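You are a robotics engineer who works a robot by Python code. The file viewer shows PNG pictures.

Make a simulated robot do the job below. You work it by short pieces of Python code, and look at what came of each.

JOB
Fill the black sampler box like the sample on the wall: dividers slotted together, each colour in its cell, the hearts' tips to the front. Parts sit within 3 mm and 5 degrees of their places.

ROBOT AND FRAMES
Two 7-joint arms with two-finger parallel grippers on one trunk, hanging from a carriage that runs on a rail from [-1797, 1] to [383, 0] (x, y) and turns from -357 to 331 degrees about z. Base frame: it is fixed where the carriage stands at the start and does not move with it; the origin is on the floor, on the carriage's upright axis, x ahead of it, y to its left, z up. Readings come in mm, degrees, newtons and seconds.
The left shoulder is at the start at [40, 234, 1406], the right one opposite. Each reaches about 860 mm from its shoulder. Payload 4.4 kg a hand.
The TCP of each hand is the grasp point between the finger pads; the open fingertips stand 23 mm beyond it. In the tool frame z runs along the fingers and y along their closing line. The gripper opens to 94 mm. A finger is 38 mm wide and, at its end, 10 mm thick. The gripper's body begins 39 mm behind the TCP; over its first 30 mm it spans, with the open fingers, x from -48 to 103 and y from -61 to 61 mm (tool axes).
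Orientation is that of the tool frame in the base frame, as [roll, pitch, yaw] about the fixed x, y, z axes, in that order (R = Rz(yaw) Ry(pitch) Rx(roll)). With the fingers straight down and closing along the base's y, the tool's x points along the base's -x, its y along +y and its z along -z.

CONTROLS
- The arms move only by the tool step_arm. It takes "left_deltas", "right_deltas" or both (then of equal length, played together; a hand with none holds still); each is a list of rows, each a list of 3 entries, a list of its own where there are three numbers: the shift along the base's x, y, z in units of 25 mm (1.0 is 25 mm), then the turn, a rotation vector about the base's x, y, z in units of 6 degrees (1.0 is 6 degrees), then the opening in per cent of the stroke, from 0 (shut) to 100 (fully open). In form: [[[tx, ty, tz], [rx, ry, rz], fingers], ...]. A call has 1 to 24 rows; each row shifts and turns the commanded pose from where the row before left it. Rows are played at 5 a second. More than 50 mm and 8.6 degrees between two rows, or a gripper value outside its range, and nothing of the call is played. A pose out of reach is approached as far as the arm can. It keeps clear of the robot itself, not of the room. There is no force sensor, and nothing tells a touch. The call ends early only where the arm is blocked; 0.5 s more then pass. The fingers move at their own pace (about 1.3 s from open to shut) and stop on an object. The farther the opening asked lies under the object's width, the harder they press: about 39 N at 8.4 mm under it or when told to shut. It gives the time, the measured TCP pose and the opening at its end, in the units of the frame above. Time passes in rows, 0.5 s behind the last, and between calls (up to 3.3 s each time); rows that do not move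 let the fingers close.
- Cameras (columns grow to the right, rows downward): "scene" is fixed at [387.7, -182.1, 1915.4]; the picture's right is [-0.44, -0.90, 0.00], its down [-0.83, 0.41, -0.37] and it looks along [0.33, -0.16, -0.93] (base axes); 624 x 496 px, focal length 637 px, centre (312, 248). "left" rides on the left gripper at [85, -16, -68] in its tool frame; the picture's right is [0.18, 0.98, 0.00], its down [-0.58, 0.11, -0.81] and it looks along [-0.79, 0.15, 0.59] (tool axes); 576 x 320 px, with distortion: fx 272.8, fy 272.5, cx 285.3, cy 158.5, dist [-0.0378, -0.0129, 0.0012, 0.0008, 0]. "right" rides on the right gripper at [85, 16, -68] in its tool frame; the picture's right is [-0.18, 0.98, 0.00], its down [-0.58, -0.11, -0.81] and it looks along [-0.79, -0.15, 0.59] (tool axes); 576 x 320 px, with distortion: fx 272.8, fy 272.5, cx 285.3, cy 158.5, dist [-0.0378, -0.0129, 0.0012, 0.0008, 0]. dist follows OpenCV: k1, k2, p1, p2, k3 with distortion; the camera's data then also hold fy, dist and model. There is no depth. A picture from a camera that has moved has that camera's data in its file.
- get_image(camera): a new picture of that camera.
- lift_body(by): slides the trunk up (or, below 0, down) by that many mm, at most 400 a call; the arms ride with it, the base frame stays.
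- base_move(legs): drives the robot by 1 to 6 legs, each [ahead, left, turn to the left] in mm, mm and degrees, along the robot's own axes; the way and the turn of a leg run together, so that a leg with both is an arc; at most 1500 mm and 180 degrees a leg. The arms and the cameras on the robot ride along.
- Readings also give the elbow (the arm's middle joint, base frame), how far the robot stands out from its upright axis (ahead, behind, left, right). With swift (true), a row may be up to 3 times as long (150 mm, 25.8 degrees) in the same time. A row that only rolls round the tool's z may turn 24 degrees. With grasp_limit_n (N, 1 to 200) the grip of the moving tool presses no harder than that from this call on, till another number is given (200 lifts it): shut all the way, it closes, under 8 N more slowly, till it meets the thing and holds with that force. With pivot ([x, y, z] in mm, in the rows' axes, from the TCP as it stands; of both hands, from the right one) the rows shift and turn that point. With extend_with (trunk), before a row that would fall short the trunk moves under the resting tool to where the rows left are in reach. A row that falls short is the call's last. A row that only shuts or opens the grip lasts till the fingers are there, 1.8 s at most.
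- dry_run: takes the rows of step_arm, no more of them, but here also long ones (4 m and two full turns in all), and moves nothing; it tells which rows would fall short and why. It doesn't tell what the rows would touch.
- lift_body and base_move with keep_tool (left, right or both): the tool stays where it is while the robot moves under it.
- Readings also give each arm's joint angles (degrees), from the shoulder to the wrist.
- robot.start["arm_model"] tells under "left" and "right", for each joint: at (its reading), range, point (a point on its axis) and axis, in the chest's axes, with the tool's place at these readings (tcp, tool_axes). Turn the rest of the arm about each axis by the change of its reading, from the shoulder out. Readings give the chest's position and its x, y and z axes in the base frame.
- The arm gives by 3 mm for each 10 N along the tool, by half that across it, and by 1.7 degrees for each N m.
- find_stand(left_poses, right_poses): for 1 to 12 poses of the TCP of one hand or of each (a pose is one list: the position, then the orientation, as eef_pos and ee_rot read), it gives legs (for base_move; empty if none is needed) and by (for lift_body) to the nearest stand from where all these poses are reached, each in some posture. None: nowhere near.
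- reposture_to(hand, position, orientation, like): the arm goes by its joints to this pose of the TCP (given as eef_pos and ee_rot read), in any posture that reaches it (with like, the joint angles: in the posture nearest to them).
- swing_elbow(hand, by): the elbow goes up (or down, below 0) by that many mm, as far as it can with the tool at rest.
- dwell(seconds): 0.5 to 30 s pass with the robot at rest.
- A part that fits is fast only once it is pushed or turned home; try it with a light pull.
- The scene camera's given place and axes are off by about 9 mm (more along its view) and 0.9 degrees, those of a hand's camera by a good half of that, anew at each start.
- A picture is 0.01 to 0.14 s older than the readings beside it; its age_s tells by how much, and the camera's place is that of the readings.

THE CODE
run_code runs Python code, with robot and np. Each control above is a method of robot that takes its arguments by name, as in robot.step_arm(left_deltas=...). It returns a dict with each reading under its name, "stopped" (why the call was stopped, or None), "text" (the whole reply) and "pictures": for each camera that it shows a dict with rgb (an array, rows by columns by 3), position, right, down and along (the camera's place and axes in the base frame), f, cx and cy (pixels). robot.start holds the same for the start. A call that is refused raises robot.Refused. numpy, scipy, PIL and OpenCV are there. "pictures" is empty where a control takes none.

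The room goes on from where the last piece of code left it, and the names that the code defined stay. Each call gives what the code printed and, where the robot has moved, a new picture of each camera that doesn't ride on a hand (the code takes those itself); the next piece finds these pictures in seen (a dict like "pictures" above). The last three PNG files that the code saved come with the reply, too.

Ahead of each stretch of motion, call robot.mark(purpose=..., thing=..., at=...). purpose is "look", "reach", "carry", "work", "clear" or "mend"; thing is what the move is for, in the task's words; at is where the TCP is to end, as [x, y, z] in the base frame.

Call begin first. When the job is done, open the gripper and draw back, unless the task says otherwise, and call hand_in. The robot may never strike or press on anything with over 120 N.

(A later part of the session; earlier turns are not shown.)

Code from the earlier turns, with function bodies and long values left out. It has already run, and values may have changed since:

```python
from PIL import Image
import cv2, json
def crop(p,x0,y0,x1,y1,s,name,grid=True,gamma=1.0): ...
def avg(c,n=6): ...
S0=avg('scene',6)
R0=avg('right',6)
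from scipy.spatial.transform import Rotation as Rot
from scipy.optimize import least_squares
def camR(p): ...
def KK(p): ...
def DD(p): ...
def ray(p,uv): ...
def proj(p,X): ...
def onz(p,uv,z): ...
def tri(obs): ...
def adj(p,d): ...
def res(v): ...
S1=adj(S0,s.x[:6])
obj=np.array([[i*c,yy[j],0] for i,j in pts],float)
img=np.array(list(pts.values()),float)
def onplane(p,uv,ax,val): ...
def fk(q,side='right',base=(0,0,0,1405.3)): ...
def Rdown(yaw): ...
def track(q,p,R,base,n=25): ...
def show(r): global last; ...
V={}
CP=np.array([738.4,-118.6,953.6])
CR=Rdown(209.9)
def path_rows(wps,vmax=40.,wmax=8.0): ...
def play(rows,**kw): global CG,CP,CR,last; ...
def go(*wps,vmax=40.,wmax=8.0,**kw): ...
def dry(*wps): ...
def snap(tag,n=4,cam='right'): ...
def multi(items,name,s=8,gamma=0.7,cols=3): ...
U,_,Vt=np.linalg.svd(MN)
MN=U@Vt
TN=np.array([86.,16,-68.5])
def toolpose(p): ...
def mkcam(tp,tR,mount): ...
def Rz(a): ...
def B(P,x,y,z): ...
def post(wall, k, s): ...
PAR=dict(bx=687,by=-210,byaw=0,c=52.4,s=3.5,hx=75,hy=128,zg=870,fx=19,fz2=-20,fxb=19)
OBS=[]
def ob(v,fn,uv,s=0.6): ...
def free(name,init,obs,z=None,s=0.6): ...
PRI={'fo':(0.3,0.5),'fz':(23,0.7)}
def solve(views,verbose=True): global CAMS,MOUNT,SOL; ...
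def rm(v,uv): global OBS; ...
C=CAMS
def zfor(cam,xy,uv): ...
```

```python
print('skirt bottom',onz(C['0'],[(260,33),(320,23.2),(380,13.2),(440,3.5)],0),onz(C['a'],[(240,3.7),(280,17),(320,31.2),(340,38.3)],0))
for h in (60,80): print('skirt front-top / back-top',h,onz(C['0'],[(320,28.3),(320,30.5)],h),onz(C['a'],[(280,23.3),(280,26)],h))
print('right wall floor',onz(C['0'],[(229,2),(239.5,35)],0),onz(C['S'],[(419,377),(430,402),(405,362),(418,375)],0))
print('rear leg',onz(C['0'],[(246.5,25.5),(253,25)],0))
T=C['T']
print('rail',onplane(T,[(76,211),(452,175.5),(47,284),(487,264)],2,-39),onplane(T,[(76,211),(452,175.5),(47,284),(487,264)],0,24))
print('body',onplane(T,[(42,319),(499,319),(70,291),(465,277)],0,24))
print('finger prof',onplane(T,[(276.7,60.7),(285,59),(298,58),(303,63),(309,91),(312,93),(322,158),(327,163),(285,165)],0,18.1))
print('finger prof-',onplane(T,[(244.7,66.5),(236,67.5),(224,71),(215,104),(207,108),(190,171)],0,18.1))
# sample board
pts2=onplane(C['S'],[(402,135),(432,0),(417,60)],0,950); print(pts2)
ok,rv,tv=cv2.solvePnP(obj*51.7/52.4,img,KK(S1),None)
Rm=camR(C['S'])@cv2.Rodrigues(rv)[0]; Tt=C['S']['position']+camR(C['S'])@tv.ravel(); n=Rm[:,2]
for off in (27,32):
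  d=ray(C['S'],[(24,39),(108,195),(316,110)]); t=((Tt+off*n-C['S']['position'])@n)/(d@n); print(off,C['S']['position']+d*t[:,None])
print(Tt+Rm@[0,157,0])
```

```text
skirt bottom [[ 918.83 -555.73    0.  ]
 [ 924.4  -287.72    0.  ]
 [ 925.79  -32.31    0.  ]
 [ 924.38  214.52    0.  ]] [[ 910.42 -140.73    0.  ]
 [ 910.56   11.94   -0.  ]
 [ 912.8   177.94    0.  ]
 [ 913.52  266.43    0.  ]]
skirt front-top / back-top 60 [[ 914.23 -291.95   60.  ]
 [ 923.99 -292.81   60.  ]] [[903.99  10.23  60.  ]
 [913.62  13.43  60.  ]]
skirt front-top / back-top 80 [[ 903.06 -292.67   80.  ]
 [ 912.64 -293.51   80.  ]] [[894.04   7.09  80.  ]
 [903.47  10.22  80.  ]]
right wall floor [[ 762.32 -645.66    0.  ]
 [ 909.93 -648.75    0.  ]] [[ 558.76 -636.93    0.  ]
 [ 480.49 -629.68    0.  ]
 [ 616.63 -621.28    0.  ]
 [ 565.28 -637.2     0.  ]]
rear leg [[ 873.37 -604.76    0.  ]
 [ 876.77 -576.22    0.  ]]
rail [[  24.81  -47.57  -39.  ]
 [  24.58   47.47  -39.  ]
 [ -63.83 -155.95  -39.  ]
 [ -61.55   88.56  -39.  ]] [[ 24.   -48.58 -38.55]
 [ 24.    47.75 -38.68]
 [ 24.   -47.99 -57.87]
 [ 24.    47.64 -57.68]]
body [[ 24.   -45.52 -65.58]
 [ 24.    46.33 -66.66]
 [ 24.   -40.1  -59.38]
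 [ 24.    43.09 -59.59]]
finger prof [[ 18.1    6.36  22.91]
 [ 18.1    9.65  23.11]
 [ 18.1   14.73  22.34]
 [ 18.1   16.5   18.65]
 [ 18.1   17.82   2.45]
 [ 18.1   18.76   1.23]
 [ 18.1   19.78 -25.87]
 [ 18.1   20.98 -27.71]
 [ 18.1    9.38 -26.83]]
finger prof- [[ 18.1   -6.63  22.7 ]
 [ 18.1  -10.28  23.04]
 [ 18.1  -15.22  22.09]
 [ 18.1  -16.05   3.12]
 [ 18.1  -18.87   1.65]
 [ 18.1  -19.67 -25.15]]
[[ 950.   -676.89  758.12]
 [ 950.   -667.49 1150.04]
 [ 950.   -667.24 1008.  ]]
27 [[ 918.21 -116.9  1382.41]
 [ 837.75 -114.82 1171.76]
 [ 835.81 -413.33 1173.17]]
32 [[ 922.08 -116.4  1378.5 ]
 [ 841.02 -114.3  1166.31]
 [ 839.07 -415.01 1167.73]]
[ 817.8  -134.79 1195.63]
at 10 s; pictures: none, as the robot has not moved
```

```python
def Rlean(yaw,th): return Rot.from_euler('y',-th,degrees=True).as_matrix()@Rdown(yaw)
def tipp(tip,R): return np.array(tip,float)-23*R[:,2]
def cam_of(p,d=None):
    tp,tR=toolpose(p); c=mkcam(tp,tR,MOUNT); c['rgb']=p['rgb']; c['tp']=tp; c['tR']=tR; return c
for k in 'bcd': print(k,toolpose(V[k])[0]-V[k]['CP'])
Ra=Rlean(90,10)
dry((tipp((884,-192,892),Ra),Ra,10),(tipp((884.4,-192,868),Ra),Ra,10))
robot.mark(purpose='reach',thing='long divider',at=list(tipp((884.4,-192,868),Ra)))
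go((tipp((878,-185,897),Ra),Ra,9.6,4),(tipp((884,-192,890),Ra),Ra,9.6))
p=snap('e'); c=cam_of(p); print(c['tp']-CP); crop(p,0,0,576,320,2.5,'a.png',gamma=0.7); crop(p,200,0,360,200,7,'b.png',gamma=0.7)
```

```text
b [-1.06  0.47  0.66]
c [ 0.05 -0.09 -1.35]
d [-1.92 -1.09 -0.93]
every row is in reach
t 11.9 cmd [ 880.  -192.   912.7] err [-2.1 -0.6  0.5] [-0.1  0.2  0.2] open 9.1 q [15.5, 59.9, -21.9, 98.9, -126.6, 84.1, -41.3] elb [613.9, -417.4, 1083.1] chest z 1266.3 stop None
[-2.39 -1.56  0.65]
at 12 s; pictures: scene, a.png, b.png
```

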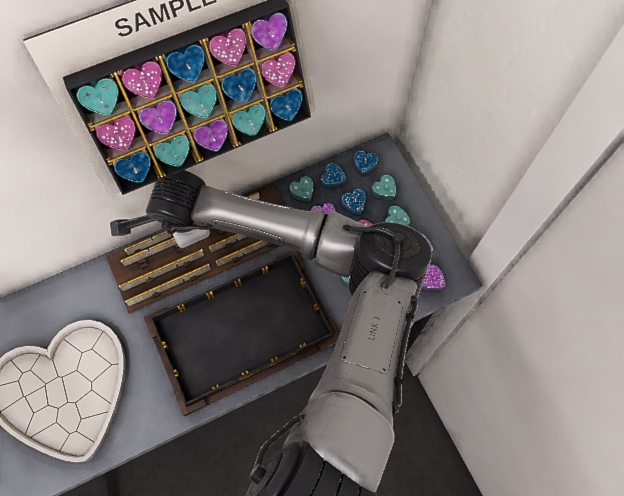

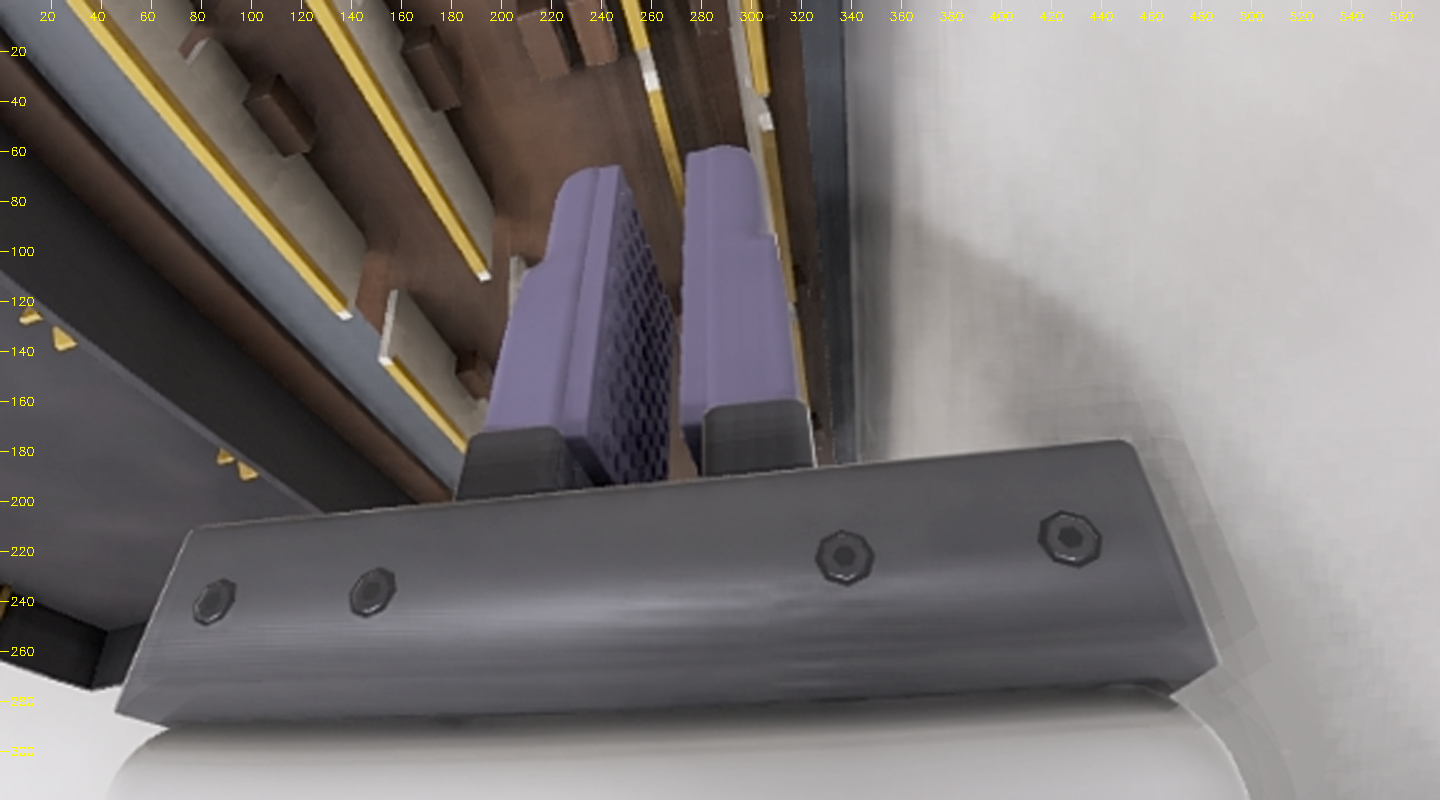

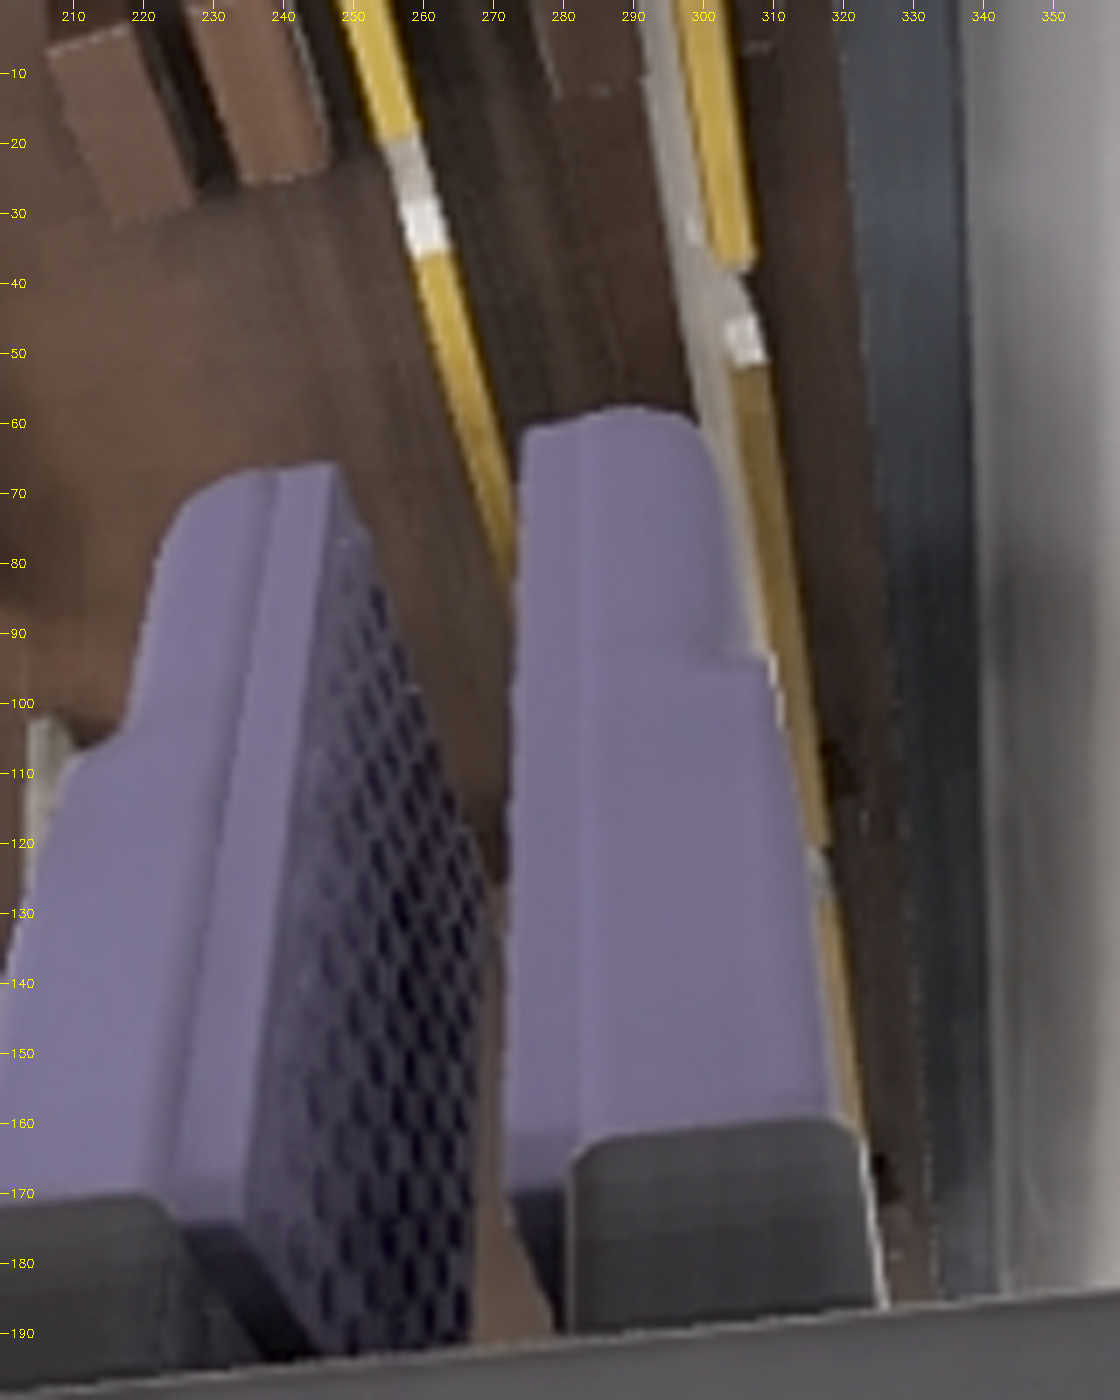

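```python
multi([(p,0,112,50,150),(p,75,168,115,200),(p,125,112,170,155),(p,175,95,215,125),(p,60,5,100,35)],'a.png',s=9)
print('front',onz(c,[(252.5,5),(256.3,19.5),(261,35.5),(268,60)],878))
print('rear',onz(c,[(300,5),(304,38),(306.5,51.5),(313,100),(320,150)],878))
print('tip',c['tp']+23*c['tR'][:,2])
crop(p,330,0,576,320,4,'b.png',gamma=2.2)
```

```text
front [[ 884.09 -158.61  878.  ]
 [ 884.03 -164.29  878.  ]
 [ 884.16 -171.17  878.  ]
 [ 884.31 -183.03  878.  ]]
rear [[ 901.79 -163.33  878.  ]
 [ 901.53 -177.29  878.  ]
 [ 901.8  -183.93  878.  ]
 [ 901.72 -213.    878.  ]
 [ 901.85 -257.16  878.  ]]
tip [ 881.54 -193.55  890.63]
at 12 s; pictures: a.png, b.png
```

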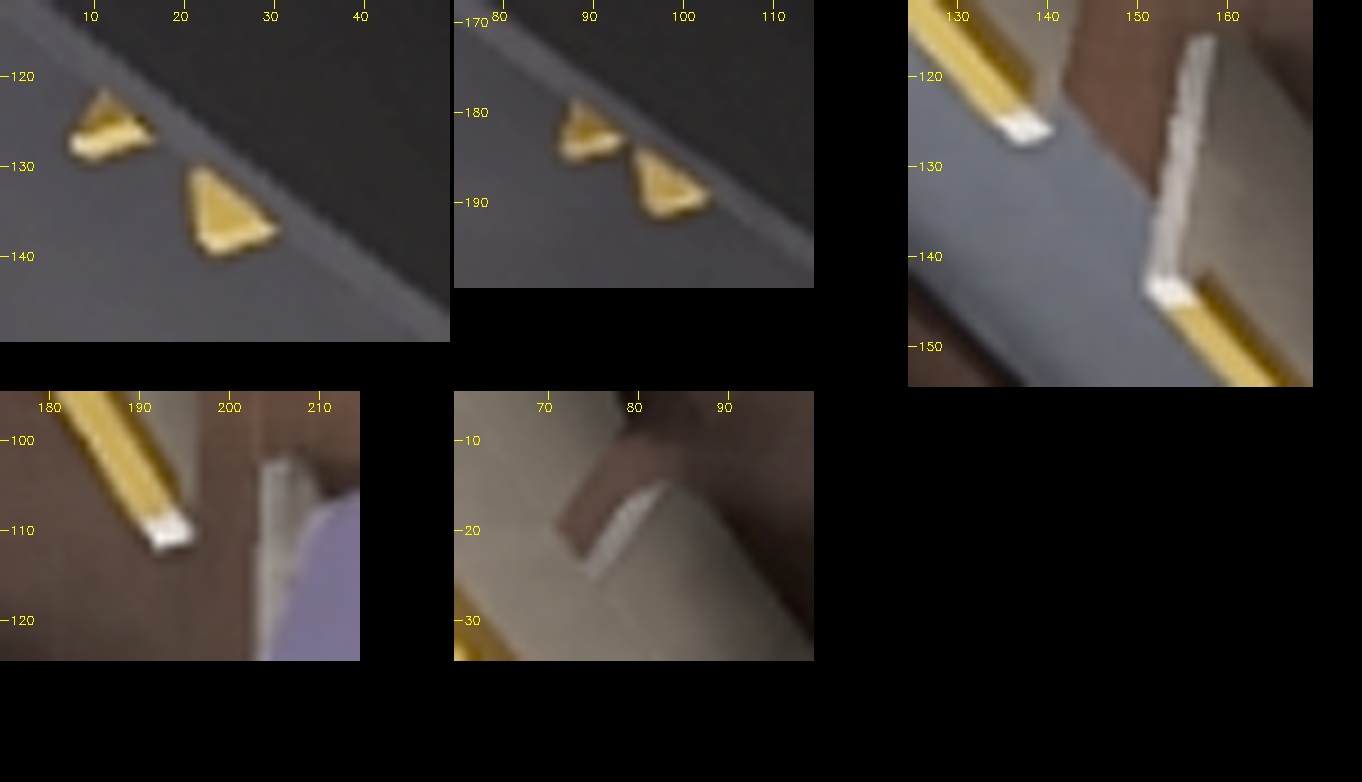

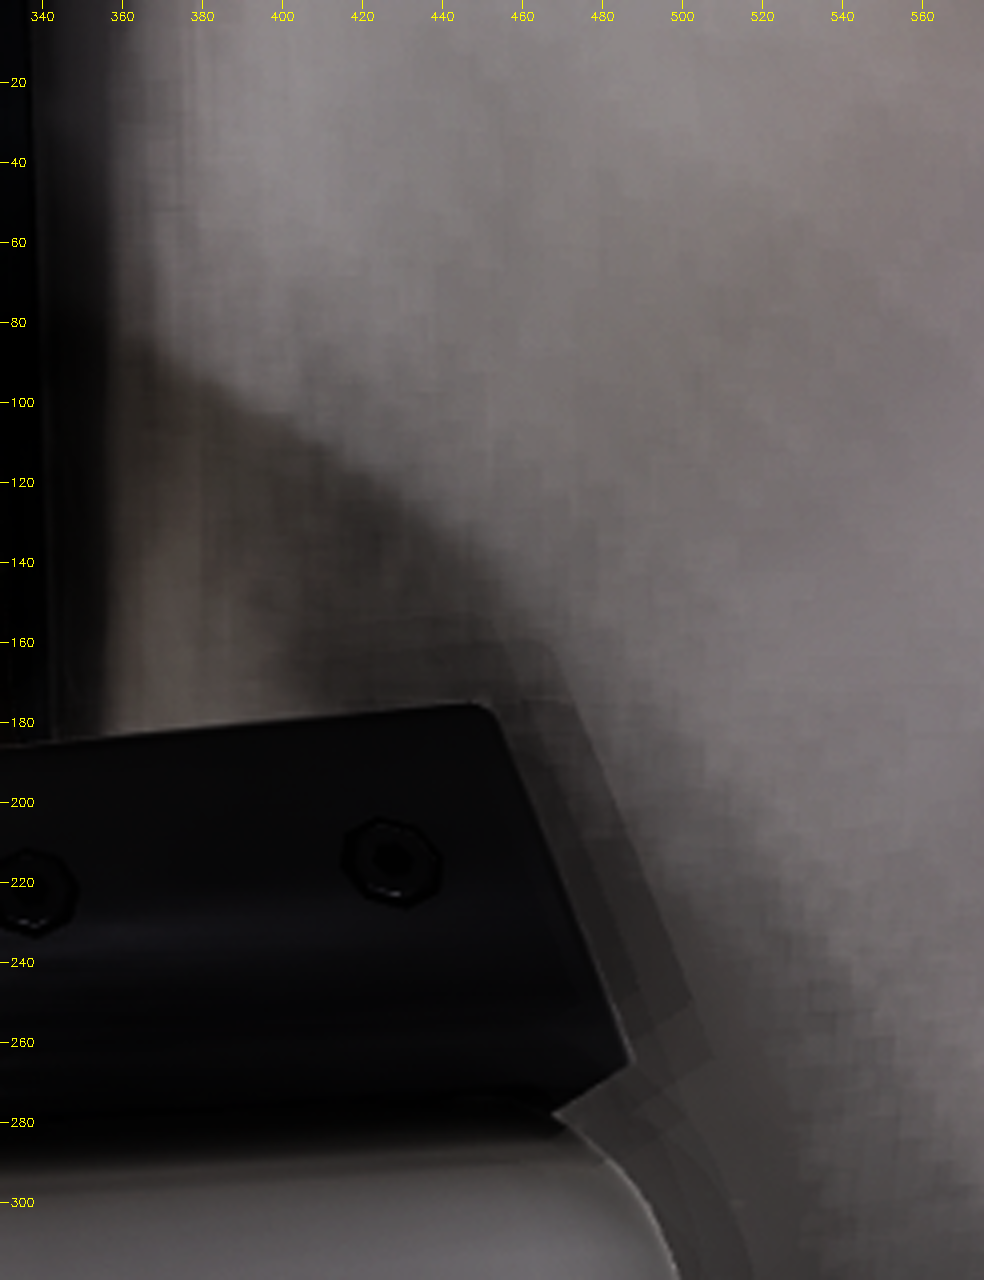

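```python
def fp(name,z): return lambda P:np.array([P[name+'.x'],P[name+'.y'],P[z]])
ob('e',post('B',2,1),(11.8,127.3));ob('e',post('B',2,-1),(26.3,138));ob('e',post('B',3,1),(89.8,183.6));ob('e',post('B',3,-1),(99.3,190))
ob('e',fp('sFL_r','zs'),(137.5,125.7));ob('e',fp('sBL_r','zs'),(193.2,109.7));ob('e',fp('sFR_l','zs'),(153.7,143.8))
ob('e',fp('lF2','zl'),(258.7,27.7));ob('e',fp('lB2','zl'),(305.3,44.8))
VIEWS=list('0abcde'); solve(VIEWS)
def tool_of(cam):
    tR=camR(cam)@(Rot.from_rotvec(np.radians(MOUNT[3:])).as_matrix()@MN).T
    return cam['position']-tR@(TN+MOUNT[:3]),tR
tp,tR=tool_of(CAMS['e']); print('tip',tp+23*tR[:,2],'tcp-cmd',tp-CP,np.degrees(Rot.from_matrix(tR@CR.T).as_rotvec()))
print('front',onz(CAMS['e'],[(252.5,5),(256.3,19.5),(261,35.5),(268,60)],PAR['zl']))
print('rear',onz(CAMS['e'],[(300,5),(304,38),(306.5,51.5),(313,100),(320,150)],PAR['zl']))
```

```text
cost 29.022308854926134 n 332 mount [-5.75  4.85 -1.58 -0.29 -0.57  0.07] [0.55 0.26 0.87 0.09 0.13 0.13] scene [ 4.37 -2.7  -3.08 -0.33  0.14  0.09]
0 [-0.03  0.57  0.03  0.02 -0.    0.02]
a [-0.12  0.12  0.75 -0.03 -0.    0.07]
b [-0.35 -0.66 -0.55  0.    0.02 -0.04]
c [ 0.26 -0.4   0.26  0.01 -0.02 -0.  ]
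d [ 0.27  0.2   0.46 -0.    0.06 -0.04]
e [-0.16  0.51 -0.55 -0.   -0.01  0.01]
bx=687.82±0.50; by=-205.02±0.47; byaw=-0.11±0.13; c=51.70±0.16; s=3.92±0.07; hx=74.71±0.24; hy=126.31±0.37; zg=881.38±0.95; fx=18.14±0.30; fz2=-28.28±0.84; fxb=18.33±0.53; sFL_l.x=812.46±0.65; sFL_l.y=-47.69±0.63; zs=878.19±1.01; sBL_l.x=842.13±0.72; sBL_l.y=-47.71±0.67; sFL_r.x=812.24±0.51; sFL_r.y=-197.83±0.62; sBL_r.x=842.01±0.51; sBL_r.y=-197.70±0.67; sFR_l.x=812.10±0.49; sFR_l.y=-212.70±0.60; sBR_l.x=841.95±0.77; sBR_l.y=-212.55±0.84; sFR_r.x=811.84±1.23; sFR_r.y=-363.29±1.11; sBR_r.x=841.83±1.29; sBR_r.y=-363.43±1.16; sl1.x=811.86±0.80; sl1.y=-96.79±0.60; zsl=865.92±1.22; sl2.x=811.76±0.80; sl2.y=-148.37±0.63; sl3.x=841.55±0.94; sl3.y=-148.59±0.68; sl4.x=811.36±0.85; sl4.y=-262.09±0.98; sl5.x=841.32±1.02; sl5.y=-262.48±1.05; lF1.x=883.97±0.65; lF1.y=-115.09±0.80; zl=878.19±1.10; lF2.x=883.86±0.52; lF2.y=-166.76±0.69; lF3.x=883.52±0.76; lF3.y=-218.42±1.03; lB1.x=901.27±0.70; lB1.y=-127.75±0.80; lB2.x=901.39±0.57; lB2.y=-179.48±0.76; lB3.x=901.27±1.28; lB3.y=-282.93±1.12; rimBL.x=765.17±0.55; rimBL.y=-75.34±0.56; zr=881.55±1.01; rimFL.x=609.25±1.01; rimFL.y=-75.81±0.80; rimBR.x=764.05±1.13; rimBR.y=-335.47±0.98; rimFR.x=608.58±1.12; rimFR.y=-334.61±1.00; rackFL.x=799.81±1.47; rackFL.y=-41.39±1.10; zk=853.22±2.07; rackBL.x=915.58±2.30; rackBL.y=-41.52±1.02; fo=0.74±0.21; fz=22.97±0.69; lF4.x=883.48±1.32; lF4.y=-270.51±1.08
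tip [ 881.39 -193.05  890.08] tcp-cmd [-2.55 -1.06  0.09] [-0.02  0.16  0.22]
front [[ 883.93 -157.69  878.19]
 [ 883.87 -163.35  878.19]
 [ 884.   -170.19  878.19]
 [ 884.15 -182.01  878.19]]
rear [[ 901.55 -162.4   878.19]
 [ 901.29 -176.3   878.19]
 [ 901.55 -182.91  878.19]
 [ 901.47 -211.86  878.19]
 [ 901.59 -255.84  878.19]]
at 12 s; pictures: none, as the robot has not moved
```

```python
p1=CP+[3.3,0.4,-6]; p2=CP+[3.3,0.4,-22]
go((p1,Ra,None,1),(p2,Ra,None,3))
p=snap('f'); c=cam_of(p); print('tip',c['tp']+23*c['tR'][:,2]); crop(p,200,0,360,200,7,'b.png',gamma=0.7)
```

```text
t 13.1 cmd [ 883.3 -191.6  890.7] err [0.1 0.1 0. ] [-0.   0.1  0.1] open 9.1 q [15.8, 58.1, -23.4, 95.8, -128.2, 82.0, -42.5] elb [614.3, -410.3, 1074.7] chest z 1266.3 stop None
tip [ 886.36 -191.62  868.1 ]
at 13 s; pictures: scene, b.png
```

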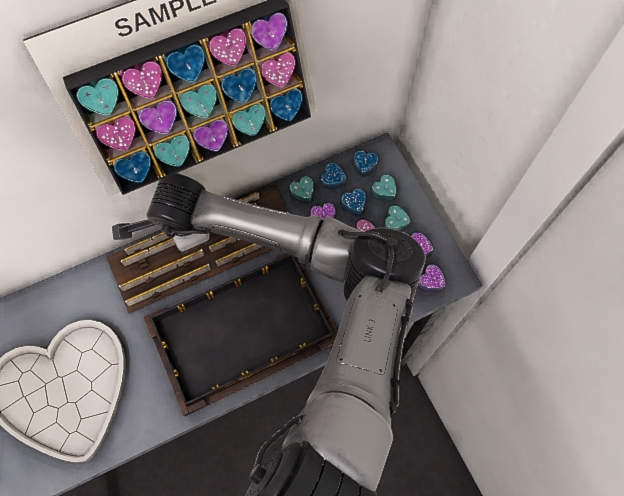

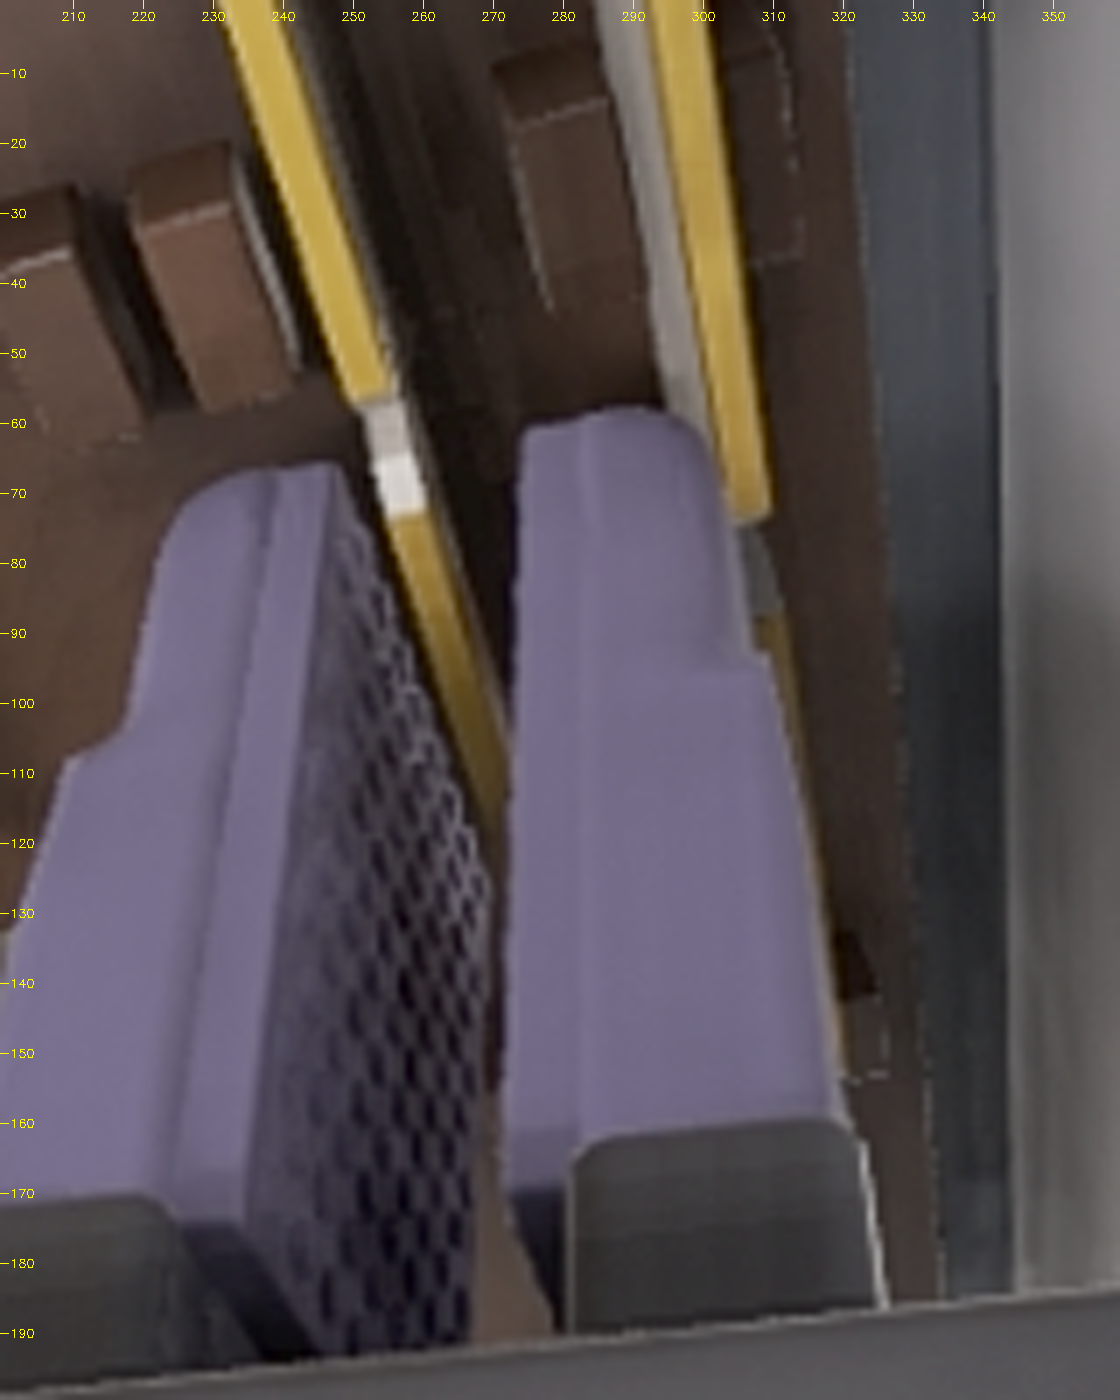

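```python
print('front',onz(c,[(238,5),(253,57),(257.5,73),(266,100)],878.2), 'rear',onz(c,[(297.5,5),(306.5,74)],878.2))
go((CP,Ra,0,1))
p=snap('g')
robot.mark(purpose='carry',thing='long divider',at=[662,-205,892])
go((CP+[-2,0,14],Ra,0,2),(CP+[-8,0,42],Ra,0,2))
p=snap('h'); crop(p,0,0,576,320,2.5,'a.png',gamma=0.7); crop(p,200,0,360,200,7,'b.png',gamma=0.7)
```

```text
front [[ 885.2  -145.9   878.2 ]
 [ 884.76 -163.68  878.2 ]
 [ 884.55 -170.37  878.2 ]
 [ 884.49 -183.61  878.2 ]] rear [[ 902.56 -150.61  878.2 ]
 [ 902.12 -176.47  878.2 ]]
t 14.0 cmd [ 883.3 -191.6  890.7] err [-0.   0.1 -0.3] [-0.1  0.2  0.2] open 0.7 q [15.8, 58.1, -23.4, 95.8, -128.3, 82.0, -42.5] elb [614.3, -410.3, 1074.7] chest z 1266.3 stop None
t 15.4 cmd [ 875.3 -191.6  932.7] err [0.5 1.4 0.3] [-0.   0.2  0.2] open 0.7 q [16.5, 61.5, -21.7, 101.2, -124.9, 86.0, -40.0] elb [622.5, -422.6, 1093.8] chest z 1266.3 stop None
at 15 s; pictures: scene, a.png, b.png
```

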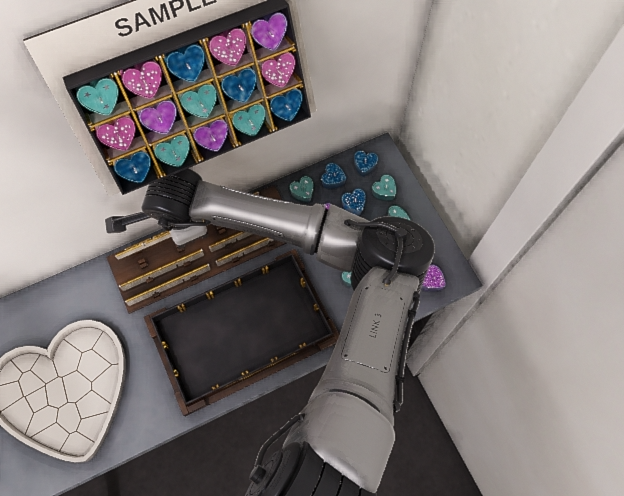

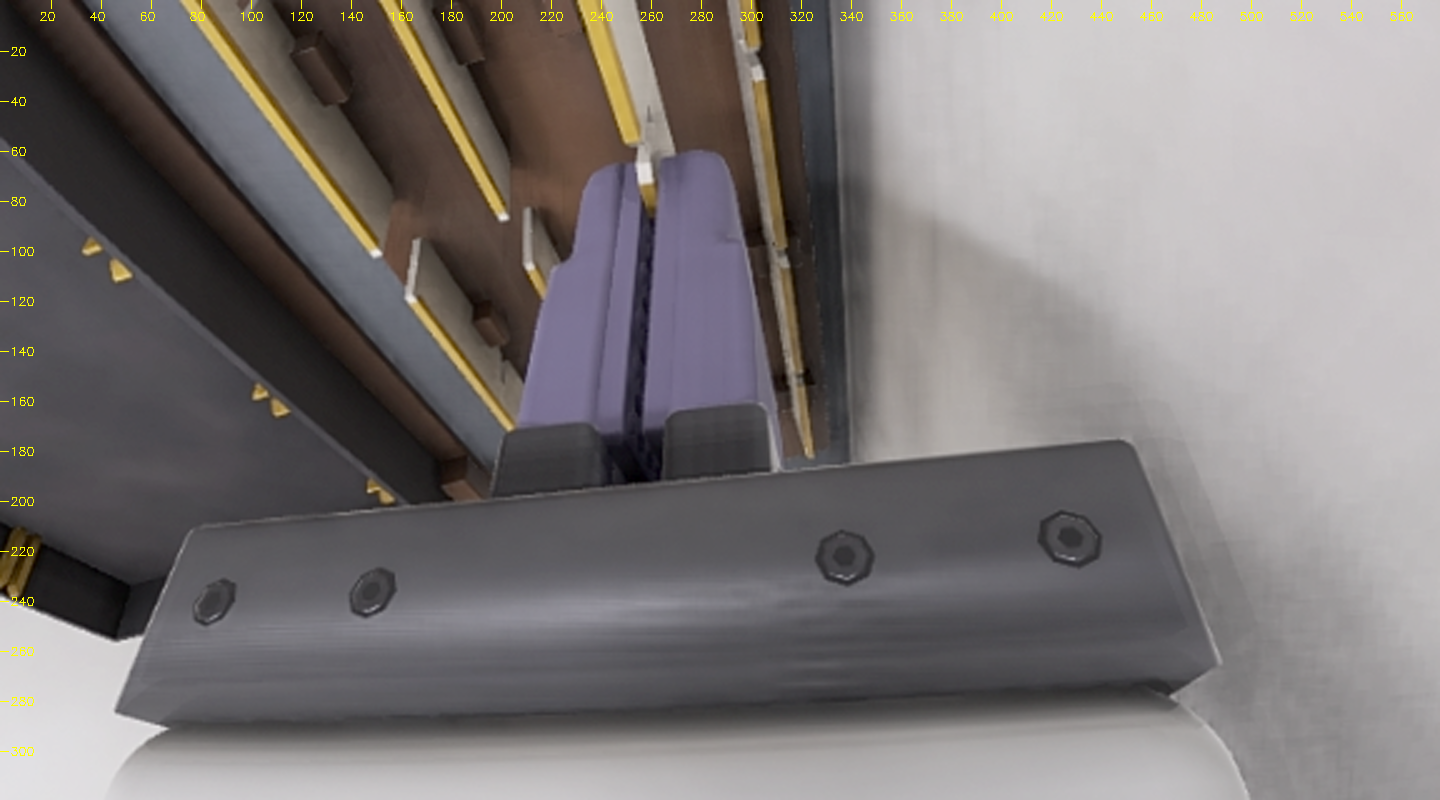

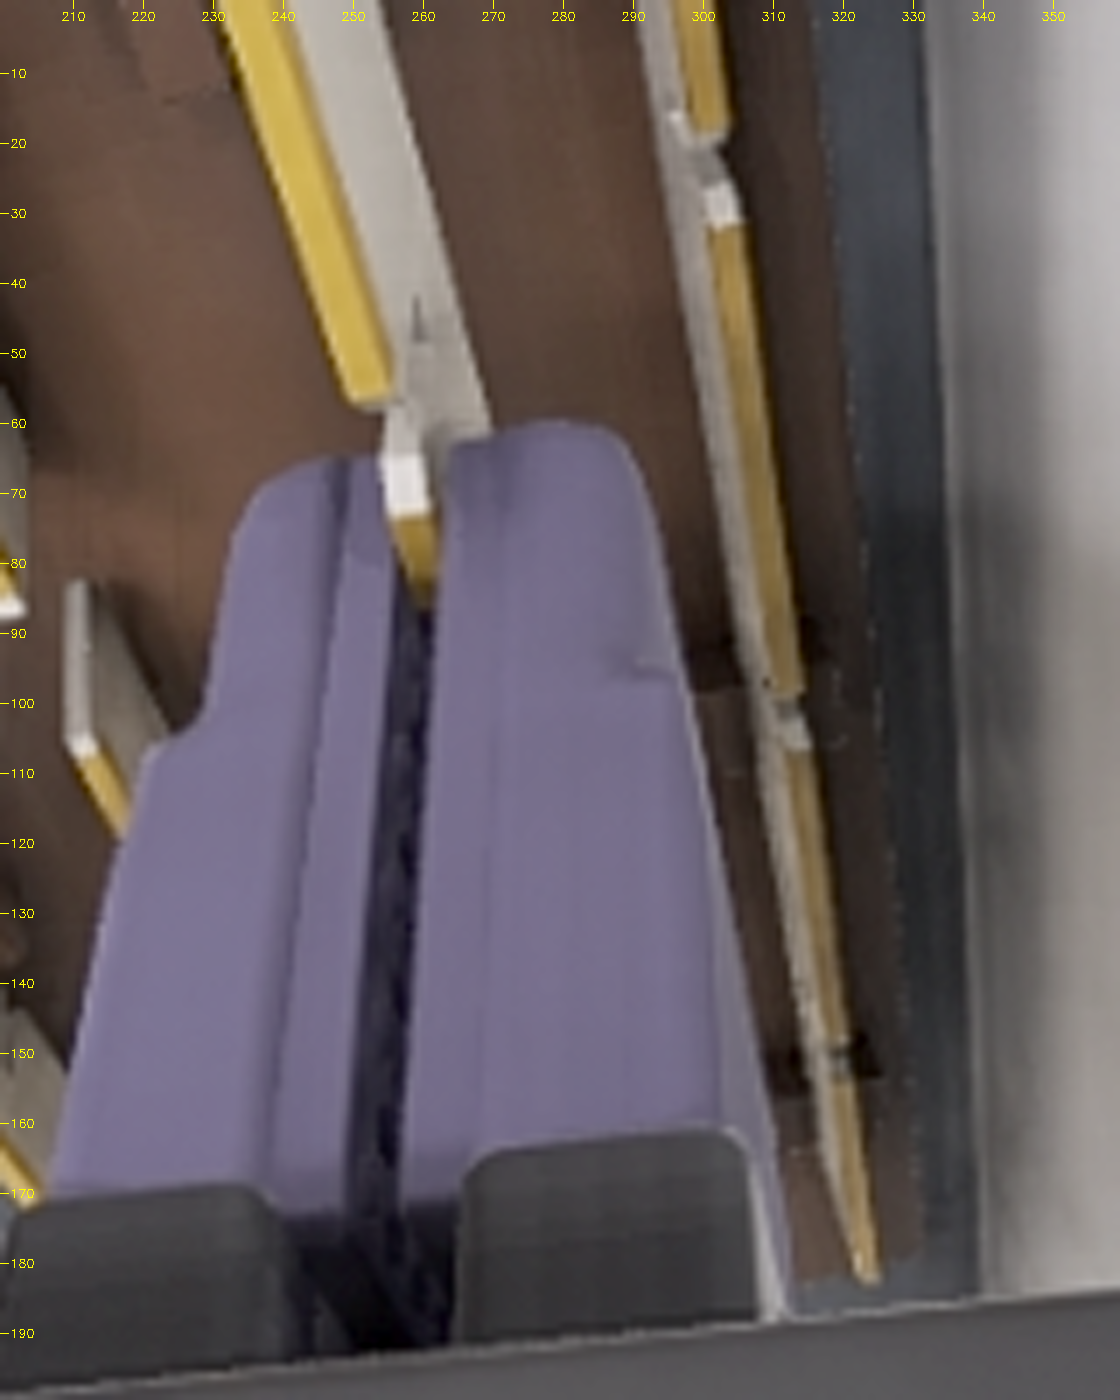

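```python
T=mkcam(np.zeros(3),np.eye(3),MOUNT)
print('slot2 in tool',onplane(T,[(252.7,57.3),(258.3,73.3),(237,5)],2,13),onplane(T,[(252.7,57.3),(258.3,73.3),(237,5)],1,0))
print('bottom edge',onplane(T,[(254,2),(261.5,30),(270,61)],1,1.5),onplane(T,[(254,2),(261.5,30),(270,61)],2,37))
Rv=Rdown(89.85)
xf=B(PAR,-PAR['c']/2,0,0); print(xf)
go(((800,-197,934),Rlean(90,6),0),((690,-204,932),Rv,0),((xf[0]+0.3,xf[1]+0.6,924),Rv,0,2))
p=snap('i'); c=cam_of(p); print('tcp',c['tp'],np.degrees(Rot.from_matrix(c['tR']@Rdown(90).T).as_rotvec()))
def overlay(c,name,box=(0,0,576,220),s=2.5,extra=None,gamma=0.7,posts=True):
    x0,y0,x1,y1=box; crop(c,x0,y0,x1,y1,s,name,gamma=gamma); im=np.array(Image.open(name))
    pts=[post(w,k,sg)(PAR) for w,ks in (('B',(1,2,3,4)),('F',(1,2,3,4)),('L','bf'),('R','bf')) for k in ks for sg in (1,-1)] if posts else []
    if extra is not None: pts+=list(extra)
    pts=np.array(pts); ok=((pts-c['position'])@c['along'])>10
    for u,v in proj(c,pts[ok]):
        if abs(u)<2000 and abs(v)<2000: cv2.circle(im,(int((u-x0+.5)*s),int((v-y0+.5)*s)),2,(255,0,0),-1)
    Image.fromarray(im).save(name)
overlay(c,'a.png',(0,0,576,320))
```

```text
slot2 in tool [[27.7   0.04 13.  ]
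 [20.88  0.2  13.  ]
 [45.71  0.39 13.  ]] [[27.59  0.   13.18]
 [20.31  0.   13.8 ]
 [45.05  0.   14.59]]
bottom edge [[36.4   1.5  34.94]
 [25.3   1.5  34.8 ]
 [10.43  1.5  35.11]] [[35.54  1.12 37.  ]
 [24.15  1.09 37.  ]
 [ 9.17  1.15 37.  ]]
[ 661.97 -204.97    0.  ]
t 17.3 cmd [ 662.3 -204.4  924. ] err [ 0.5 -1.1  2.2] [-0.1  -0.1  -0.05] open 0.7 q [-22.8, 79.3, -9.3, 134.7, -120.9, 75.2, -12.4] elb [568.0, -502.6, 1185.0] chest z 1266.6 stop None
tcp [ 662.43 -205.85  925.92] [-0.05 -0.15 -0.21]
at 17 s; pictures: scene, a.png
```

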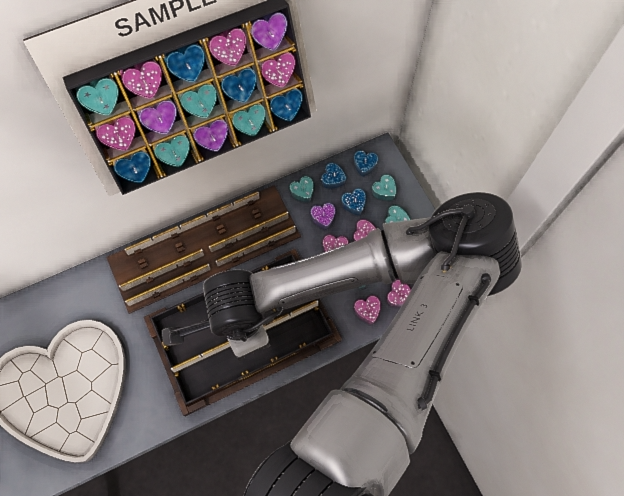

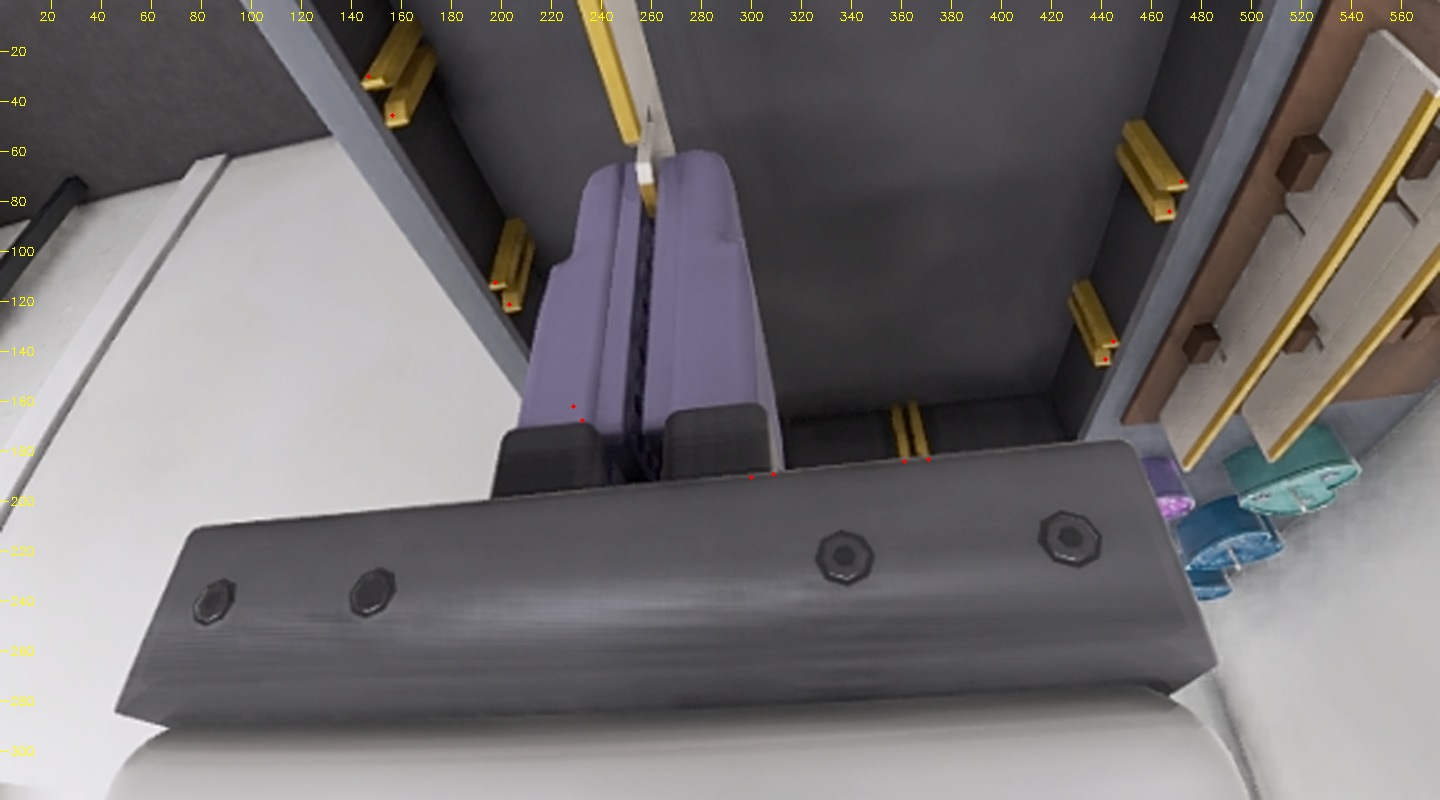

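```python
multi([(p,135,0,185,55),(p,185,82,225,130),(p,440,45,485,95),(p,420,108,460,152),(p,345,152,385,190),(p,460,165,520,195)],'a.png',s=8)
Si=avg('scene',6); cs=dict(CAMS['S']); cs['rgb']=Si['rgb']
ends=[c['tp']+c['tR']@[-1.5+e,0,13] for e in (-128,-77.5,-25.85,25.85,77.5,128)]
overlay(cs,'b.png',(150,280,345,400),7,extra=ends)
```

```text
at 17 s; pictures: a.png, b.png
```

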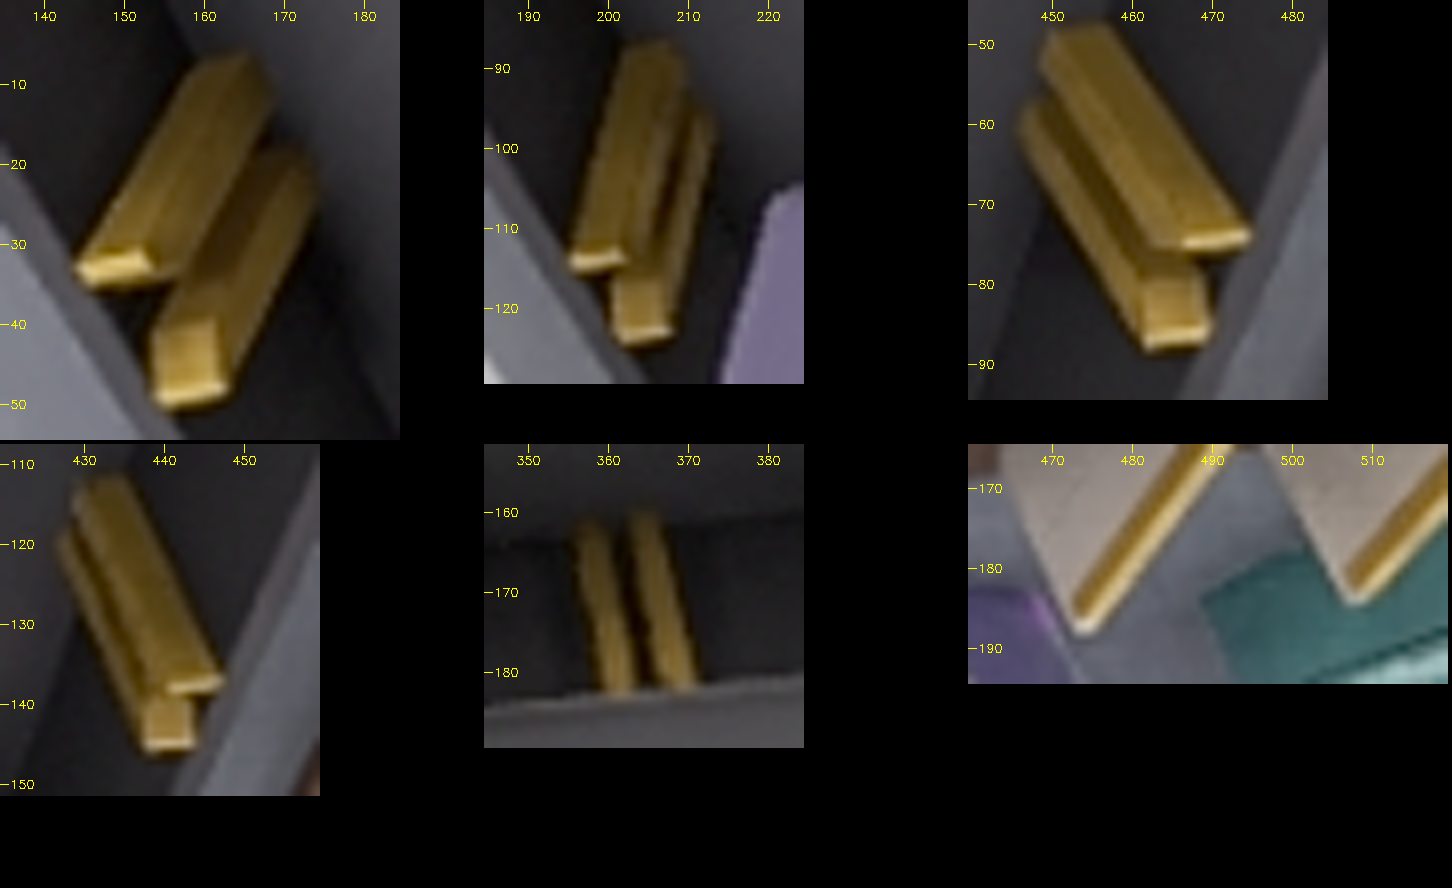

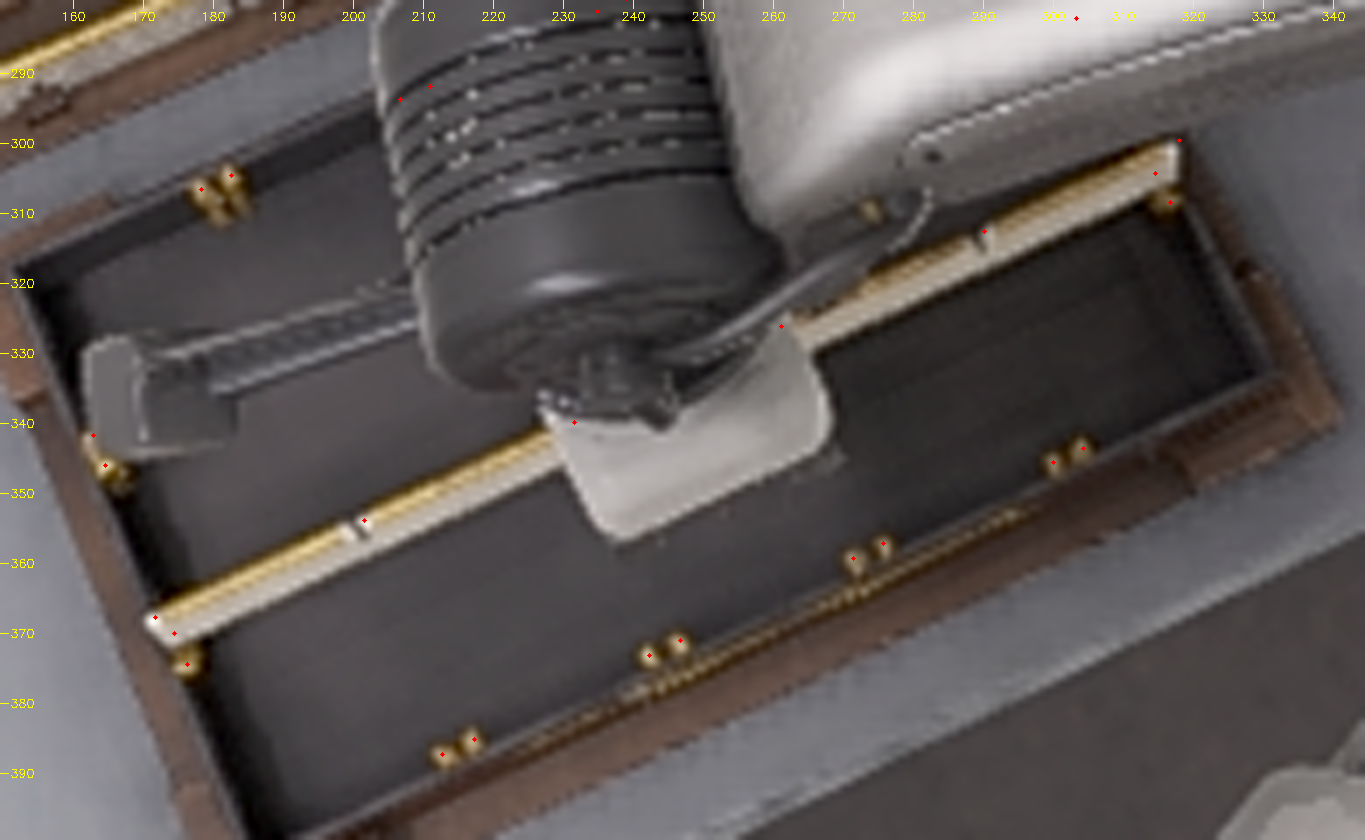

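```python
for w,k,a,b in [('F',2,(148.7,33),(158.3,48.7)),('F',3,(198.7,114),(204.7,123)),('B',3,(470.5,74.3),(465.5,86.7)),('B',4,(443.8,137.6),(440.7,144.8))]:
    ob('i',post(w,k,1),a,0.5); ob('i',post(w,k,-1),b,0.5)
ob('i',fp('sFR_r','zs'),(474,187.3)); ob('i',fp('sBR_r','zs'),(508,183.7))
VIEWS=list('0abcdei'); solve(VIEWS)
tp,tR=tool_of(CAMS['i']); print('tcp',tp,'tcp-cmd',tp-CP,np.degrees(Rot.from_matrix(tR@Rdown(90).T).as_rotvec()))
T=CAMS['T']; print(onplane(T,[(252.7,57.3),(258.3,73.3)],2,13),onplane(T,[(252.7,57.3),(258.3,73.3)],1,0))
print('scene',onz(CAMS['S'],[(171.3,368.3),(200.3,354.8),(289.5,313),(317,300.5)],tp[2]-13))
print('target',B(PAR,-PAR['c']/2,0,0))
```

```text
cost 31.34568429372061 n 358 mount [-5.48  4.82 -1.78 -0.3  -0.57  0.03] [0.52 0.25 0.85 0.08 0.11 0.12] scene [ 4.22 -2.83 -2.32 -0.34  0.15  0.12]
0 [ 0.    0.22  0.03  0.01 -0.    0.  ]
a [-0.18 -0.03  0.72 -0.03 -0.    0.06]
b [-0.36 -0.69 -0.58  0.01  0.02 -0.04]
c [ 0.25 -0.6   0.23  0.01 -0.02  0.  ]
d [ 0.18  0.02  0.43 -0.    0.05 -0.03]
e [-0.11  0.31 -0.53 -0.01 -0.01  0.01]
i [0.05 1.12 0.04 0.   0.   0.01]
bx=687.70±0.39; by=-205.23±0.46; byaw=-0.08±0.12; c=51.74±0.14; s=3.96±0.06; hx=74.70±0.21; hy=126.42±0.34; zg=881.42±0.93; fx=18.24±0.30; fz2=-28.40±0.83; fxb=18.48±0.53; sFL_l.x=812.30±0.63; sFL_l.y=-47.69±0.63; zs=878.23±0.98; sBL_l.x=842.00±0.70; sBL_l.y=-47.69±0.67; sFL_r.x=812.17±0.46; sFL_r.y=-197.96±0.61; sBL_r.x=841.98±0.48; sBL_r.y=-197.82±0.67; sFR_l.x=812.03±0.44; sFR_l.y=-212.85±0.59; sBR_l.x=841.92±0.74; sBR_l.y=-212.68±0.84; sFR_r.x=812.00±0.81; sFR_r.y=-363.56±1.00; sBR_r.x=841.87±0.87; sBR_r.y=-363.66±1.04; sl1.x=811.74±0.78; sl1.y=-96.84±0.60; zsl=865.93±1.19; sl2.x=811.67±0.78; sl2.y=-148.47±0.63; sl3.x=841.49±0.93; sl3.y=-148.67±0.67; sl4.x=811.33±0.82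; sl4.y=-262.30±0.95; sl5.x=841.32±1.00; sl5.y=-262.67±1.02; lF1.x=883.98±0.64; lF1.y=-115.11±0.79; zl=878.18±1.07; lF2.x=883.89±0.50; lF2.y=-166.82±0.68; lF3.x=883.60±0.75; lF3.y=-218.57±1.02; lB1.x=901.31±0.68; lB1.y=-127.77±0.80; lB2.x=901.46±0.55; lB2.y=-179.55±0.74; lB3.x=901.34±1.26; lB3.y=-283.10±1.09; rimBL.x=765.02±0.51; rimBL.y=-75.38±0.55; zr=881.59±0.99; rimFL.x=609.05±0.96; rimFL.y=-75.97±0.79; rimBR.x=764.07±1.07; rimBR.y=-335.71±0.95; rimFR.x=608.50±1.05; rimFR.y=-334.90±0.95; rackFL.x=799.64±1.45; rackFL.y=-41.41±1.10; zk=853.26±2.05; rackBL.x=915.48±2.30; rackBL.y=-41.45±1.02; fo=0.81±0.22; fz=23.00±0.69; lF4.x=883.53±1.31; lF4.y=-270.68±1.06
tcp [ 662.48 -204.73  925.96] tcp-cmd [ 0.21 -0.37  1.96] [-0.05 -0.15 -0.2 ]
[[27.83  0.   13.  ]
 [20.99  0.16 13.  ]] [[27.82  0.   13.02]
 [20.53  0.   13.65]]
scene [[ 662.21  -78.6   912.96]
 [ 662.06 -127.65  912.96]
 [ 661.99 -283.92  912.96]
 [ 661.37 -333.46  912.96]]
target [ 661.83 -205.19    0.  ]
at 17 s; pictures: none, as the robot has not moved
```

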